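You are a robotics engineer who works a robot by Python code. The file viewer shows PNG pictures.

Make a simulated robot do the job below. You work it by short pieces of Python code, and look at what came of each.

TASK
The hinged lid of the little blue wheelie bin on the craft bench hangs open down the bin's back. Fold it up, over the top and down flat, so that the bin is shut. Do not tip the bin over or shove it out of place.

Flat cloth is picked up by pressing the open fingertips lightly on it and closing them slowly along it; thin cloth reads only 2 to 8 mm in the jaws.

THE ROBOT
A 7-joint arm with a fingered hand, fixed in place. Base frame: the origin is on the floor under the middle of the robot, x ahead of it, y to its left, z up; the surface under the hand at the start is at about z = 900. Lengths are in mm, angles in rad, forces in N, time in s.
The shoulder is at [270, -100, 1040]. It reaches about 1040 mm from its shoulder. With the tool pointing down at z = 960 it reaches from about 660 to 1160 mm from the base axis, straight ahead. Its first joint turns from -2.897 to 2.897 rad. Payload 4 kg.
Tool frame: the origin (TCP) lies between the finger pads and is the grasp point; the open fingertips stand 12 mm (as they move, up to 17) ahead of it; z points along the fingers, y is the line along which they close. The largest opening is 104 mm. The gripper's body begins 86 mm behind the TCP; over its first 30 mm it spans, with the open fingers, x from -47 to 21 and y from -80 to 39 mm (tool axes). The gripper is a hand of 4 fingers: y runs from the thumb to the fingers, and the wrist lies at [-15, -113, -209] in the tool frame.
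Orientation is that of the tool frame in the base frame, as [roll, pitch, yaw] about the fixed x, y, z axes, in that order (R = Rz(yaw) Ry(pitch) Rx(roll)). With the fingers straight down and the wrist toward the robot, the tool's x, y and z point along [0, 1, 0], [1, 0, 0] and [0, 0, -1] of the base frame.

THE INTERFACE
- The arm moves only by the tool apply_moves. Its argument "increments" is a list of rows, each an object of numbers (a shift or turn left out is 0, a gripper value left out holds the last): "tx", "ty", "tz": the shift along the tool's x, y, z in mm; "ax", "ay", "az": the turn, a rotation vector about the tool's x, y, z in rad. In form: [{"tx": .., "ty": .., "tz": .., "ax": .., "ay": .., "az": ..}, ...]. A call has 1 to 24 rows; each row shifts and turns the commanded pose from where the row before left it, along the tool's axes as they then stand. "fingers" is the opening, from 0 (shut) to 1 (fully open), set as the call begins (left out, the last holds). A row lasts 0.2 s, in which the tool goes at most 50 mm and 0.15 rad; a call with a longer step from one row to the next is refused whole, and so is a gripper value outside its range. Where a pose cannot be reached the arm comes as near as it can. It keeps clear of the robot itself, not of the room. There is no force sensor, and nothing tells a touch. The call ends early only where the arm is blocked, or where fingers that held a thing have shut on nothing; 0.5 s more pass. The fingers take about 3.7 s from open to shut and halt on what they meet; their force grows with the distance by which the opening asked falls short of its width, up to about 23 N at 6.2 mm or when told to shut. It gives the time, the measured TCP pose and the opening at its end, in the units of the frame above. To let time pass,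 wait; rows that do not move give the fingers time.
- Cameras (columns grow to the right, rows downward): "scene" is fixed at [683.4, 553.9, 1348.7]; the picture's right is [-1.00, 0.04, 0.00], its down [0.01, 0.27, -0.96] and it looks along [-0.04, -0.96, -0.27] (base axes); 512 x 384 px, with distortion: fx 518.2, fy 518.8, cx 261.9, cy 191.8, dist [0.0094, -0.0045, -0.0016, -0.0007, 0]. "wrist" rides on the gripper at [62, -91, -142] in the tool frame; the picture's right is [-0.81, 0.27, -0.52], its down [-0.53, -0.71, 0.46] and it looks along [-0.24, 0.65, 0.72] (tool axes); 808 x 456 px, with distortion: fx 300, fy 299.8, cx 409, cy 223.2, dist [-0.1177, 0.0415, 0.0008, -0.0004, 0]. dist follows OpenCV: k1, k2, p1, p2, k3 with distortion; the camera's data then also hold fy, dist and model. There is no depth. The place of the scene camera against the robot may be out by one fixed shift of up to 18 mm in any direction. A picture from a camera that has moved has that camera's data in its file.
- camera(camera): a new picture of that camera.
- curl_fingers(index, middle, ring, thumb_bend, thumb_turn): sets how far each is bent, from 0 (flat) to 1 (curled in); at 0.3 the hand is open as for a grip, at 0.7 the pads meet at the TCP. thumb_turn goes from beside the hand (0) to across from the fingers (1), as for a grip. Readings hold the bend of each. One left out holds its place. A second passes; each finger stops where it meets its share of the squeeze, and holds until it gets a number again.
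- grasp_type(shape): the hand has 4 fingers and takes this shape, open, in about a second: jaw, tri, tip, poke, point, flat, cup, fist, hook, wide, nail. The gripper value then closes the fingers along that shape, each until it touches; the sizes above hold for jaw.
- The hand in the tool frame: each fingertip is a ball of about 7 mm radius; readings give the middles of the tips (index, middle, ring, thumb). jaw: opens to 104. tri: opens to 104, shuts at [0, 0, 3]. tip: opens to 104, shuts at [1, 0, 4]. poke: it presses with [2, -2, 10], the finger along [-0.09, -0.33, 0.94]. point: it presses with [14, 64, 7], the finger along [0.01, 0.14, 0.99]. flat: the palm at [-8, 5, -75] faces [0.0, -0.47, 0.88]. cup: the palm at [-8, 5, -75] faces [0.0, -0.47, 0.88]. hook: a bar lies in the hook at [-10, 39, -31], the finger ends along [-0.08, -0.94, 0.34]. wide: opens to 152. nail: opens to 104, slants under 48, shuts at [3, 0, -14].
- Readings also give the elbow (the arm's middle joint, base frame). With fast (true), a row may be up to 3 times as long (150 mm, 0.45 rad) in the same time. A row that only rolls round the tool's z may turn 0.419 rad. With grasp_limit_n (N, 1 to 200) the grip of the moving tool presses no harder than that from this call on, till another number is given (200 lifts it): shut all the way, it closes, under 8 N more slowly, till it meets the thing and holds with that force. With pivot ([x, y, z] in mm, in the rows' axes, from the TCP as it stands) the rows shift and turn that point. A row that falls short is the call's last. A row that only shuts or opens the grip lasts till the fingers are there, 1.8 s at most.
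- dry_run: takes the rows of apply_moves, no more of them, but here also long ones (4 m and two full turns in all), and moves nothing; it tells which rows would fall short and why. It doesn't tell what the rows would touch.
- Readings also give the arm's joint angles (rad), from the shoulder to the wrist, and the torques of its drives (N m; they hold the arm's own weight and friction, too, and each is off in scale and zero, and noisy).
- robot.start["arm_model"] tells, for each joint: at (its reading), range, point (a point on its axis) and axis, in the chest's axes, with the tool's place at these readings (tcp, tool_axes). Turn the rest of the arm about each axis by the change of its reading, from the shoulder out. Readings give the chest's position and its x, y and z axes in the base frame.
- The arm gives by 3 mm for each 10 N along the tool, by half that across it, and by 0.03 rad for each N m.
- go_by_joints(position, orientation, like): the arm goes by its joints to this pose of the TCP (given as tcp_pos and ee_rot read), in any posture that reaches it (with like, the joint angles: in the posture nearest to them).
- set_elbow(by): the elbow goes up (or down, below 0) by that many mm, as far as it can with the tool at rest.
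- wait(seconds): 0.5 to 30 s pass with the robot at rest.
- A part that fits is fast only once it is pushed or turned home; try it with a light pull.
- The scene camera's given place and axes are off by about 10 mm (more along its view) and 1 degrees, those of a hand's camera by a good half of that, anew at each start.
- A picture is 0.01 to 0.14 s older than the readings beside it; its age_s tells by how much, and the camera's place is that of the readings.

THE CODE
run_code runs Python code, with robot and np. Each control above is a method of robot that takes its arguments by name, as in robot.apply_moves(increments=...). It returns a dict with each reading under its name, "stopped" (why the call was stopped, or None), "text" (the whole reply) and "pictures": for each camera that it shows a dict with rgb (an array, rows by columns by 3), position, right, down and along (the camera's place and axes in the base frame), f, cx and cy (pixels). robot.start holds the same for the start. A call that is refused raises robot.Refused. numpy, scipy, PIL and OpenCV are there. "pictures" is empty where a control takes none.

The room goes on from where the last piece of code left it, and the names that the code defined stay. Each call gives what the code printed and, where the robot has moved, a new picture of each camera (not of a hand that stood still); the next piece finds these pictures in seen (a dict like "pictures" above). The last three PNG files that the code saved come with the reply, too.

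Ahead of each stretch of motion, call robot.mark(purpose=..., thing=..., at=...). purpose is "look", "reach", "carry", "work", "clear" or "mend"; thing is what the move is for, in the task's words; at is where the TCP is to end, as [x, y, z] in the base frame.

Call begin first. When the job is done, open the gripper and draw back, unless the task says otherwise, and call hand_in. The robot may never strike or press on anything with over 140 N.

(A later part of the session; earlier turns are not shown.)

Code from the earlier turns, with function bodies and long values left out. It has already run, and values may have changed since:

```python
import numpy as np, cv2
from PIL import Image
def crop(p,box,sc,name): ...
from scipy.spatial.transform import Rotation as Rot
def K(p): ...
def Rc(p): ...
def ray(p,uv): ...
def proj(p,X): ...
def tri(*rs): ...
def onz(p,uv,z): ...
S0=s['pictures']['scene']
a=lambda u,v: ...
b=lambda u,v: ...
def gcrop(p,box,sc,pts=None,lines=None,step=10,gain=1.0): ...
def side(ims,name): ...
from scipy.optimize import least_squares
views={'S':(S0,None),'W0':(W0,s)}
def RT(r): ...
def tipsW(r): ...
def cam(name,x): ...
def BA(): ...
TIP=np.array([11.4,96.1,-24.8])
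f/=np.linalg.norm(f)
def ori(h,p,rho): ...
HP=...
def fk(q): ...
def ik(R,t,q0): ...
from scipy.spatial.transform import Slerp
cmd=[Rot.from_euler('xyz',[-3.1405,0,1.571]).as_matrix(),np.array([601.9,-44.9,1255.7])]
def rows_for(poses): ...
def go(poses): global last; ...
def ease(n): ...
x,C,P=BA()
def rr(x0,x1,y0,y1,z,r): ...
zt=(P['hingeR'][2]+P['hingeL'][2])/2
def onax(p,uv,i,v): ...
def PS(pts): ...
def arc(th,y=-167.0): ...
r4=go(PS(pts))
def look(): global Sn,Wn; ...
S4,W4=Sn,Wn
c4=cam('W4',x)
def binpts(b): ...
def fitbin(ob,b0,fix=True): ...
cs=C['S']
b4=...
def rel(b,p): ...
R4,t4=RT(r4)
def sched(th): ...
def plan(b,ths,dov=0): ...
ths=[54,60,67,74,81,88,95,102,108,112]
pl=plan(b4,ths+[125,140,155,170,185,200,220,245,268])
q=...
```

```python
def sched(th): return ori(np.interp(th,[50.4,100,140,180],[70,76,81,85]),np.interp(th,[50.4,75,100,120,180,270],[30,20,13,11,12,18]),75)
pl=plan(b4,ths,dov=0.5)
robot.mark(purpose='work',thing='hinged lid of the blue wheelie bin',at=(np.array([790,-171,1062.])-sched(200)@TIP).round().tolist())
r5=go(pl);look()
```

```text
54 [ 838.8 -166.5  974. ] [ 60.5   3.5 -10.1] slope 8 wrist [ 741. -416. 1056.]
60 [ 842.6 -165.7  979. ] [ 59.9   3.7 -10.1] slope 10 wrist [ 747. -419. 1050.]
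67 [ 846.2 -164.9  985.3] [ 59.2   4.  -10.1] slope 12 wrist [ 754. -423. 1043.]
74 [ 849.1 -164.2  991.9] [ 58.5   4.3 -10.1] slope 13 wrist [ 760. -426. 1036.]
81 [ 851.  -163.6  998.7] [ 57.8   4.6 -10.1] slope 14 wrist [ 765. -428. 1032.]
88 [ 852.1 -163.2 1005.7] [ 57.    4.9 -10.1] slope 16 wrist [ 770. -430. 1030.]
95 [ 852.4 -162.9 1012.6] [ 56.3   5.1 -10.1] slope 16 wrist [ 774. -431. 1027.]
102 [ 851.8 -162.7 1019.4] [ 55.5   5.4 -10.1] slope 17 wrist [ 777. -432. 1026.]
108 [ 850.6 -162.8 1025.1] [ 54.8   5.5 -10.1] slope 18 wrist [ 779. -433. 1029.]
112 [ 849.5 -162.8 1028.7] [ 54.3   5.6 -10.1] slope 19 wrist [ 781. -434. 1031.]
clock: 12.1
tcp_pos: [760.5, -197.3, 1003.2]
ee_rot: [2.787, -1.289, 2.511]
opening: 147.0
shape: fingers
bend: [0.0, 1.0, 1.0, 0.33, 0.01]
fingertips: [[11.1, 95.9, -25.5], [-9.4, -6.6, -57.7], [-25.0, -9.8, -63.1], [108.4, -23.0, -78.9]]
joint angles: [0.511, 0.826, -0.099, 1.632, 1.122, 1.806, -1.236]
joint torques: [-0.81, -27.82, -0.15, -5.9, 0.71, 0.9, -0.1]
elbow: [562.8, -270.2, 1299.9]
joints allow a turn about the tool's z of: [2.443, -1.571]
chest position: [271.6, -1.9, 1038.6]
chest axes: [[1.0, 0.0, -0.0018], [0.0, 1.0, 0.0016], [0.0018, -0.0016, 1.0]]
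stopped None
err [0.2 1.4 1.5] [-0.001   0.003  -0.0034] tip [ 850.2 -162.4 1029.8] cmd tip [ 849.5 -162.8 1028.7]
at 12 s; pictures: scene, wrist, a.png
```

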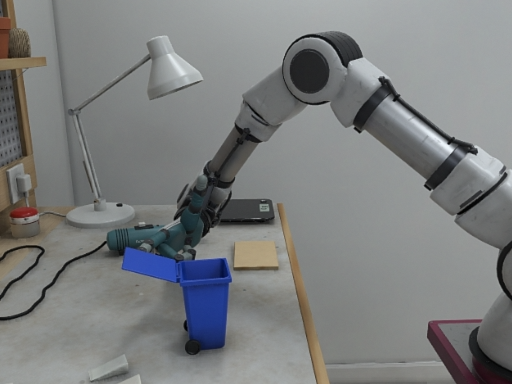

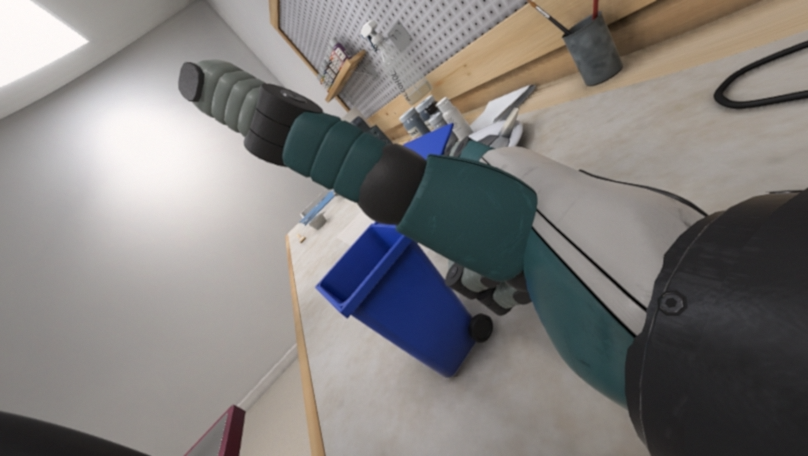

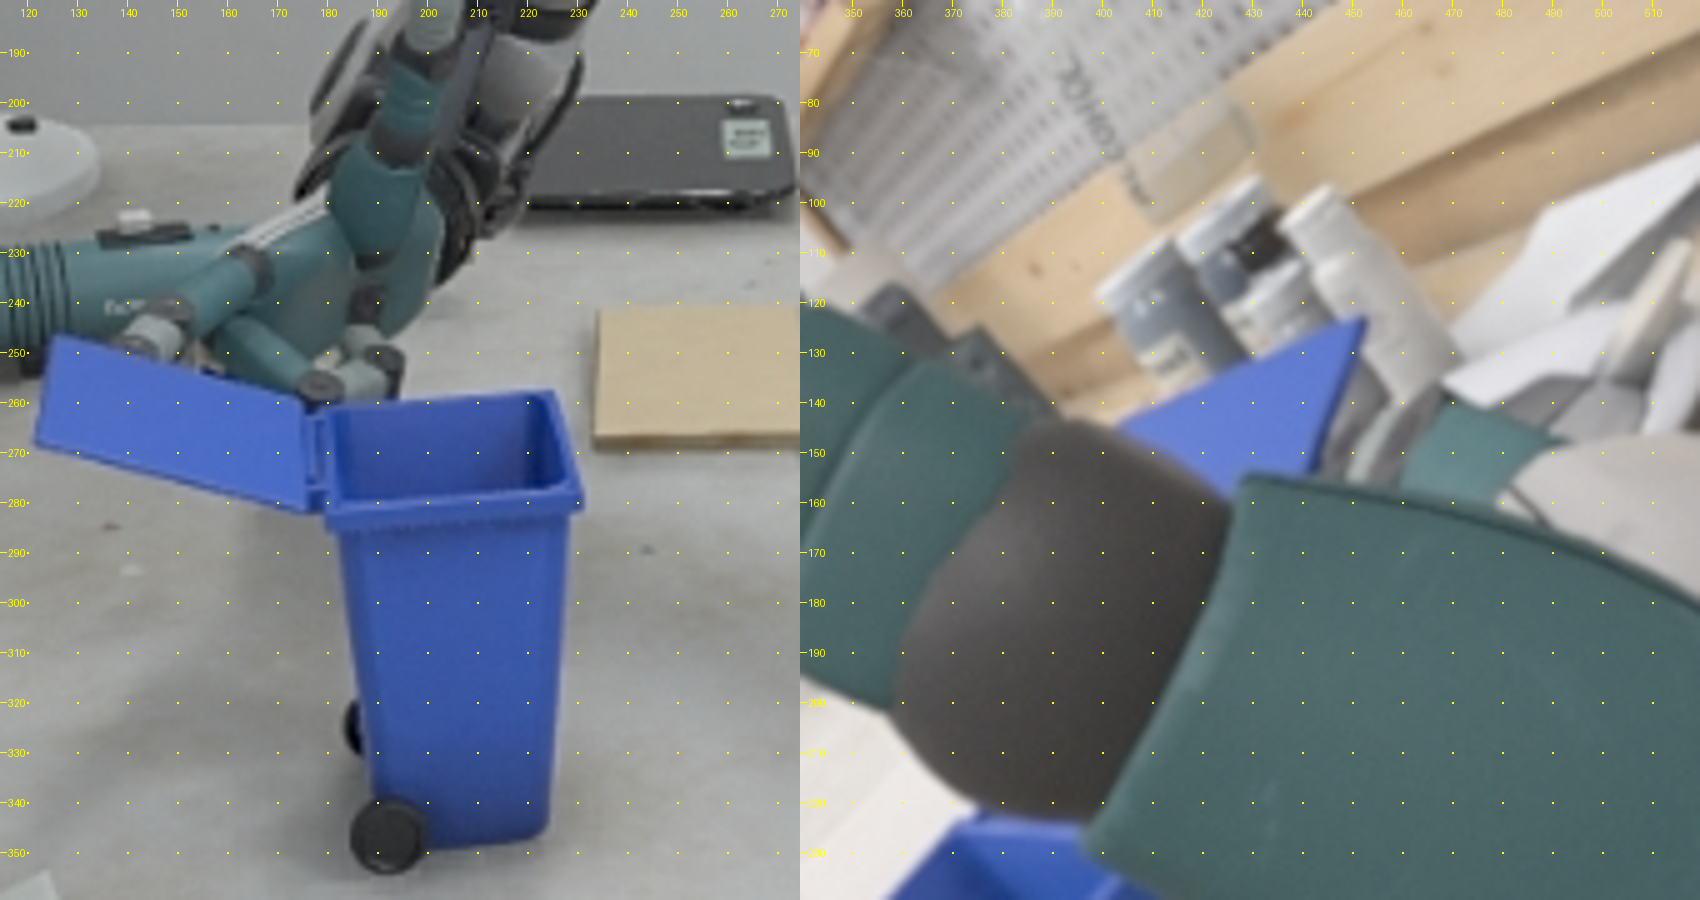

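```python
b5=b4.copy();b5[3]=np.radians(112)
pl=plan(b5,[117,125,134,143,152,161,170,178,186,193,199,204],dov=0.5)
r6=go(pl);look()
```

```text
117 [ 847.9 -162.9 1033.2] [ 53.7   5.7 -10.1] slope 19 wrist [ 782. -435. 1033.]
125 [ 844.4 -163.3 1039.8] [ 52.8   5.9 -10.1] slope 20 wrist [ 783. -436. 1038.]
134 [ 839.6 -163.9 1046.4] [ 51.7   6.  -10.1] slope 21 wrist [ 784. -438. 1046.]
143 [ 834.  -164.6 1052.1] [ 50.5   6.1 -10.1] slope 20 wrist [ 783. -440. 1052.]
152 [ 827.7 -165.4 1056.7] [ 49.4   6.2 -10.1] slope 20 wrist [ 781. -441. 1057.]
161 [ 820.9 -166.2 1060.2] [ 48.3   6.4 -10.1] slope 18 wrist [ 779. -443. 1062.]
170 [ 813.8 -167.1 1062.6] [ 47.2   6.5 -10.1] slope 16 wrist [ 776. -444. 1065.]
178 [ 807.4 -167.9 1063.7] [ 46.3   6.7 -10.1] slope 14 wrist [ 774. -446. 1066.]
186 [ 801.1 -168.8 1063.9] [ 45.3   6.7 -10.1] slope 12 wrist [ 768. -447. 1069.]
193 [ 795.7 -169.5 1063.3] [ 44.4   6.8 -10.1] slope 10 wrist [ 763. -447. 1071.]
199 [ 791.2 -170.1 1062.4] [ 43.6   6.8 -10.1] slope 8 wrist [ 758. -448. 1072.]
204 [ 787.6 -170.6 1061.2] [ 43.    6.9 -10.1] slope 6 wrist [ 755. -448. 1072.]
clock: 14.9
tcp_pos: [704.6, -218.3, 1034.7]
ee_rot: [2.859, -1.275, 2.576]
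opening: 147.0
shape: fingers
bend: [0.0, 1.0, 1.0, 0.33, 0.01]
fingertips: [[11.1, 95.9, -25.5], [-9.4, -6.6, -57.7], [-25.0, -9.8, -63.1], [108.4, -23.0, -78.9]]
joint angles: [0.696, 0.738, 0.103, 1.676, 0.888, 1.812, -1.204]
joint torques: [-0.58, -26.16, 1.22, -6.21, 0.61, 0.97, -0.08]
elbow: [514.5, -297.8, 1328.1]
joints allow a turn about the tool's z of: [2.618, -1.571]
chest position: [271.6, -2.0, 1038.6]
chest axes: [[1.0, 0.0, -0.0018], [0.0, 1.0, 0.0017], [0.0018, -0.0017, 1.0]]
stopped None
err [ 0.8  0.3 -1.3] [ 0.0051 -0.0015 -0.0003] tip [ 788.8 -171.1 1060.3] cmd tip [ 787.6 -170.6 1061.2]
at 15 s; pictures: scene, wrist, a.png
```

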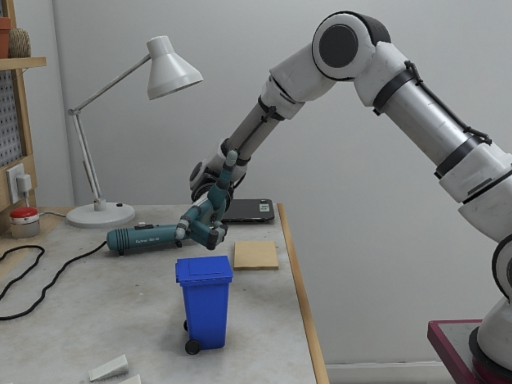

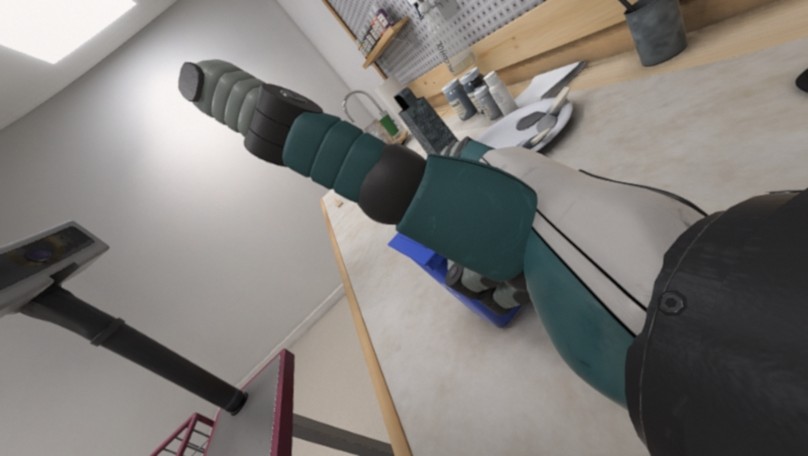

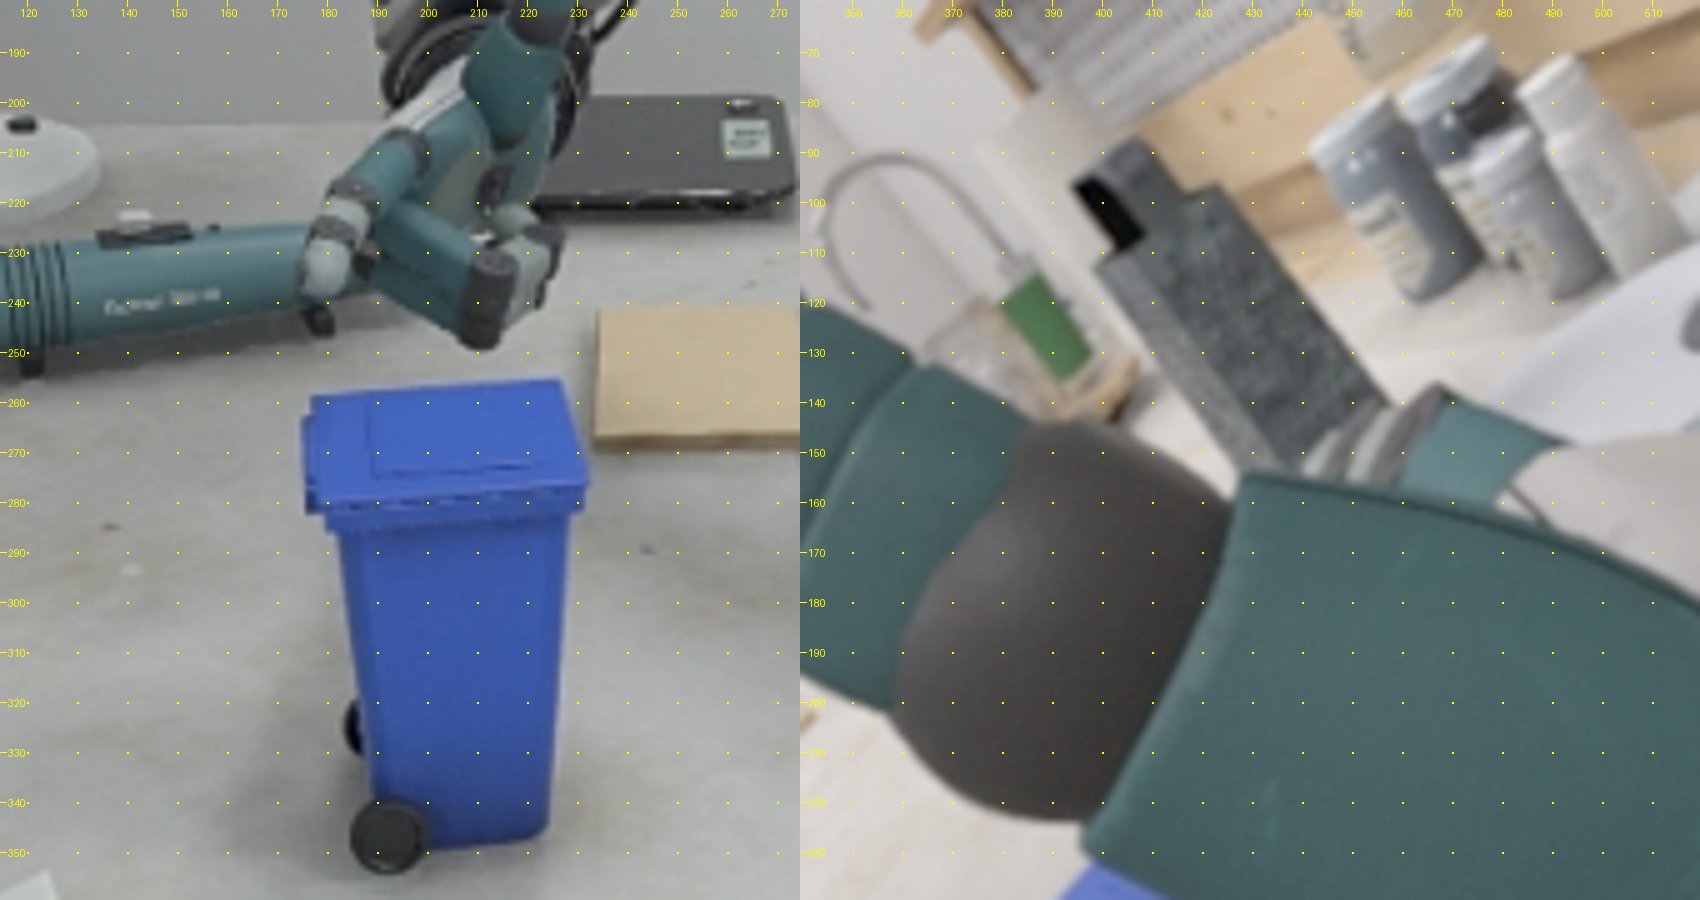

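```python
p0=cmd[1]+cmd[0]@TIP;p2=np.array([715,-215,1180.]);p1=np.array([778,-195,1125.])
sl=Slerp([0,1],Rot.from_matrix([cmd[0],ori(70,25,70)]))
poses=[]
for u in ease(10):
    R=sl(min(u,1)).as_matrix();p=(1-u)**2*p0+2*u*(1-u)*p1+u*u*p2;poses.append((R,p-R@TIP))
robot.mark(purpose='clear',thing='blue wheelie bin',at=poses[-1][1].round().tolist())
r7=robot.apply_moves(increments=[dict(q,fingers=1.0) for q in rows_for(poses)]);cmd[:]=poses[-1]
print(r7['text'],r7['stopped'])
Sn=robot.camera(camera='scene')['pictures']['scene']
side([gcrop(S0,(160,245,245,360),8,gain=1.4),gcrop(Sn,(160,245,245,360),8,gain=1.4)],'a.png')
Image.fromarray(np.clip(np.abs(Sn['rgb'].astype(int)-S0['rgb'])*3,0,255).astype(np.uint8)).save('b.png')
```

```text
Traceback (most recent call last):
  File "code19", line 8, in <module>
    r7=robot.apply_moves(increments=[dict(q,fingers=1.0) for q in rows_for(poses)]);cmd[:]=poses[-1]
Refused: a row must be an object with the names that the interface gives
at 15 s; pictures: none, as the robot has not moved
```

```python
r7=robot.apply_moves(increments=rows_for(poses),fingers=1.0);cmd[:]=poses[-1]
print(r7['text'],r7['stopped'])
Sn=robot.camera(camera='scene')['pictures']['scene']
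side([gcrop(S0,(160,245,245,360),8,gain=1.4),gcrop(Sn,(160,245,245,360),8,gain=1.4)],'a.png')
Image.fromarray(np.clip(np.abs(Sn['rgb'].astype(int)-S0['rgb'])*3,0,255).astype(np.uint8)).save('b.png')
```

```text
clock: 17.3
tcp_pos: [622.6, -247.0, 1160.1]
ee_rot: [-3.099, -1.093, 2.042]
opening: 95.8
shape: jaw
bend: [0.32, 0.3, 0.3, 0.34, 0.97]
fingertips: [[5.5, 57.9, 2.5], [-10.7, 58.8, 3.2], [-27.6, 60.8, -0.2], [1.2, -60.4, 1.2]]
joint angles: [0.817, 0.325, 0.002, 1.852, 0.88, 1.803, -1.105]
joint torques: [-0.79, -18.12, 0.18, -7.68, 0.65, 0.88, -0.01]
elbow: [388.7, -226.8, 1428.5]
joints allow a turn about the tool's z of: [2.443, -2.094]
chest position: [271.4, -1.9, 1038.7]
chest axes: [[1.0, 0.0, -0.0016], [0.0, 1.0, 0.0015], [0.0016, -0.0015, 1.0]] None
at 17 s; pictures: scene, wrist, a.png, b.png
```

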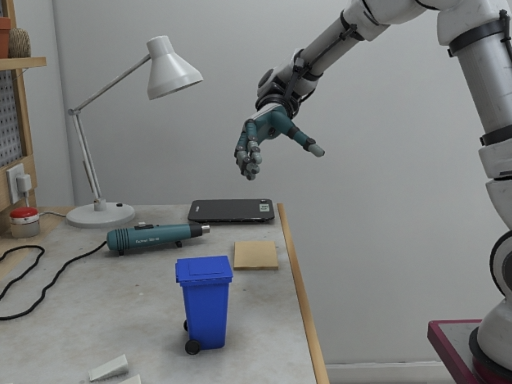

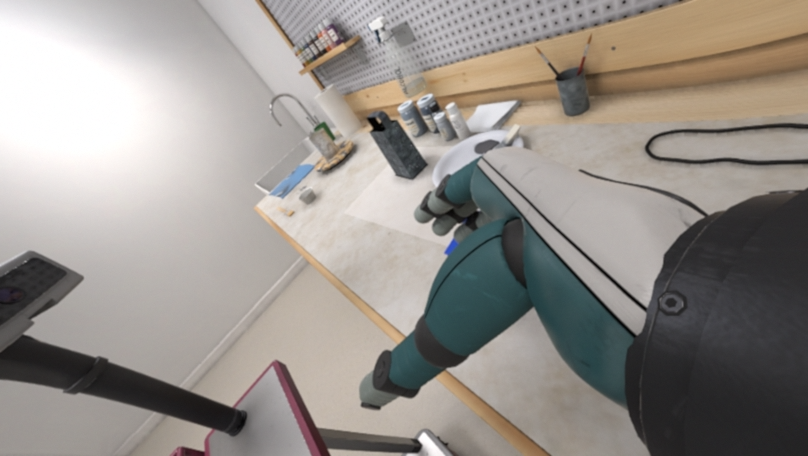

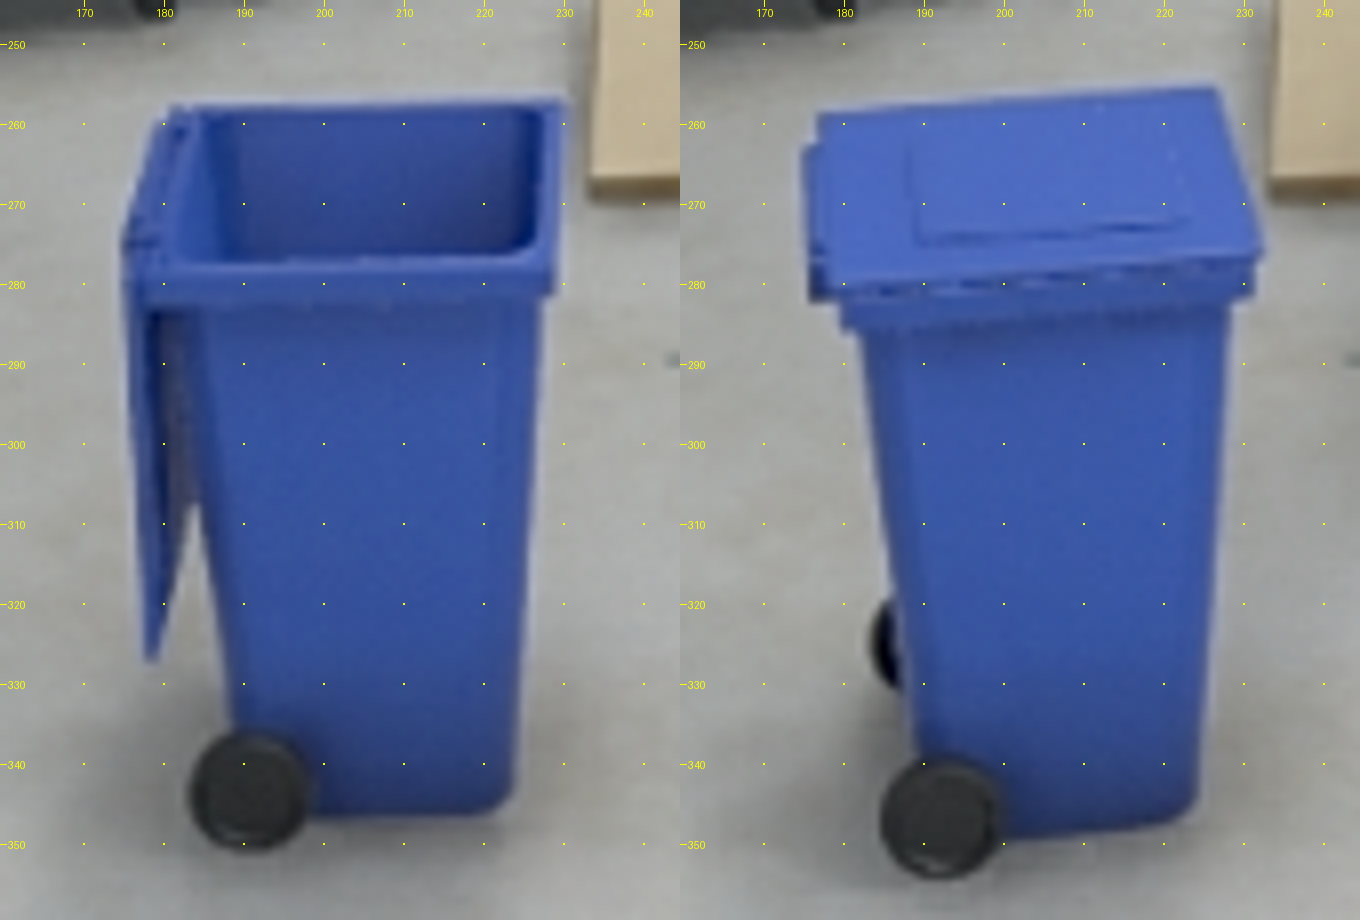

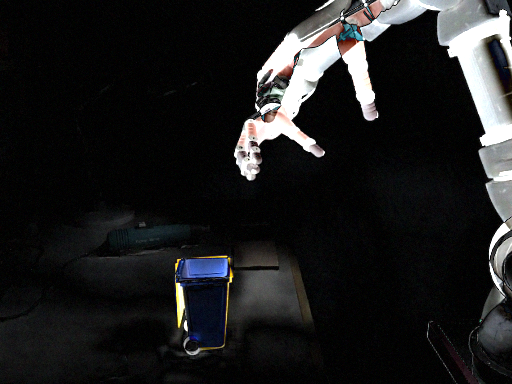

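Request:
hand_in()

```text
Handed in.
```

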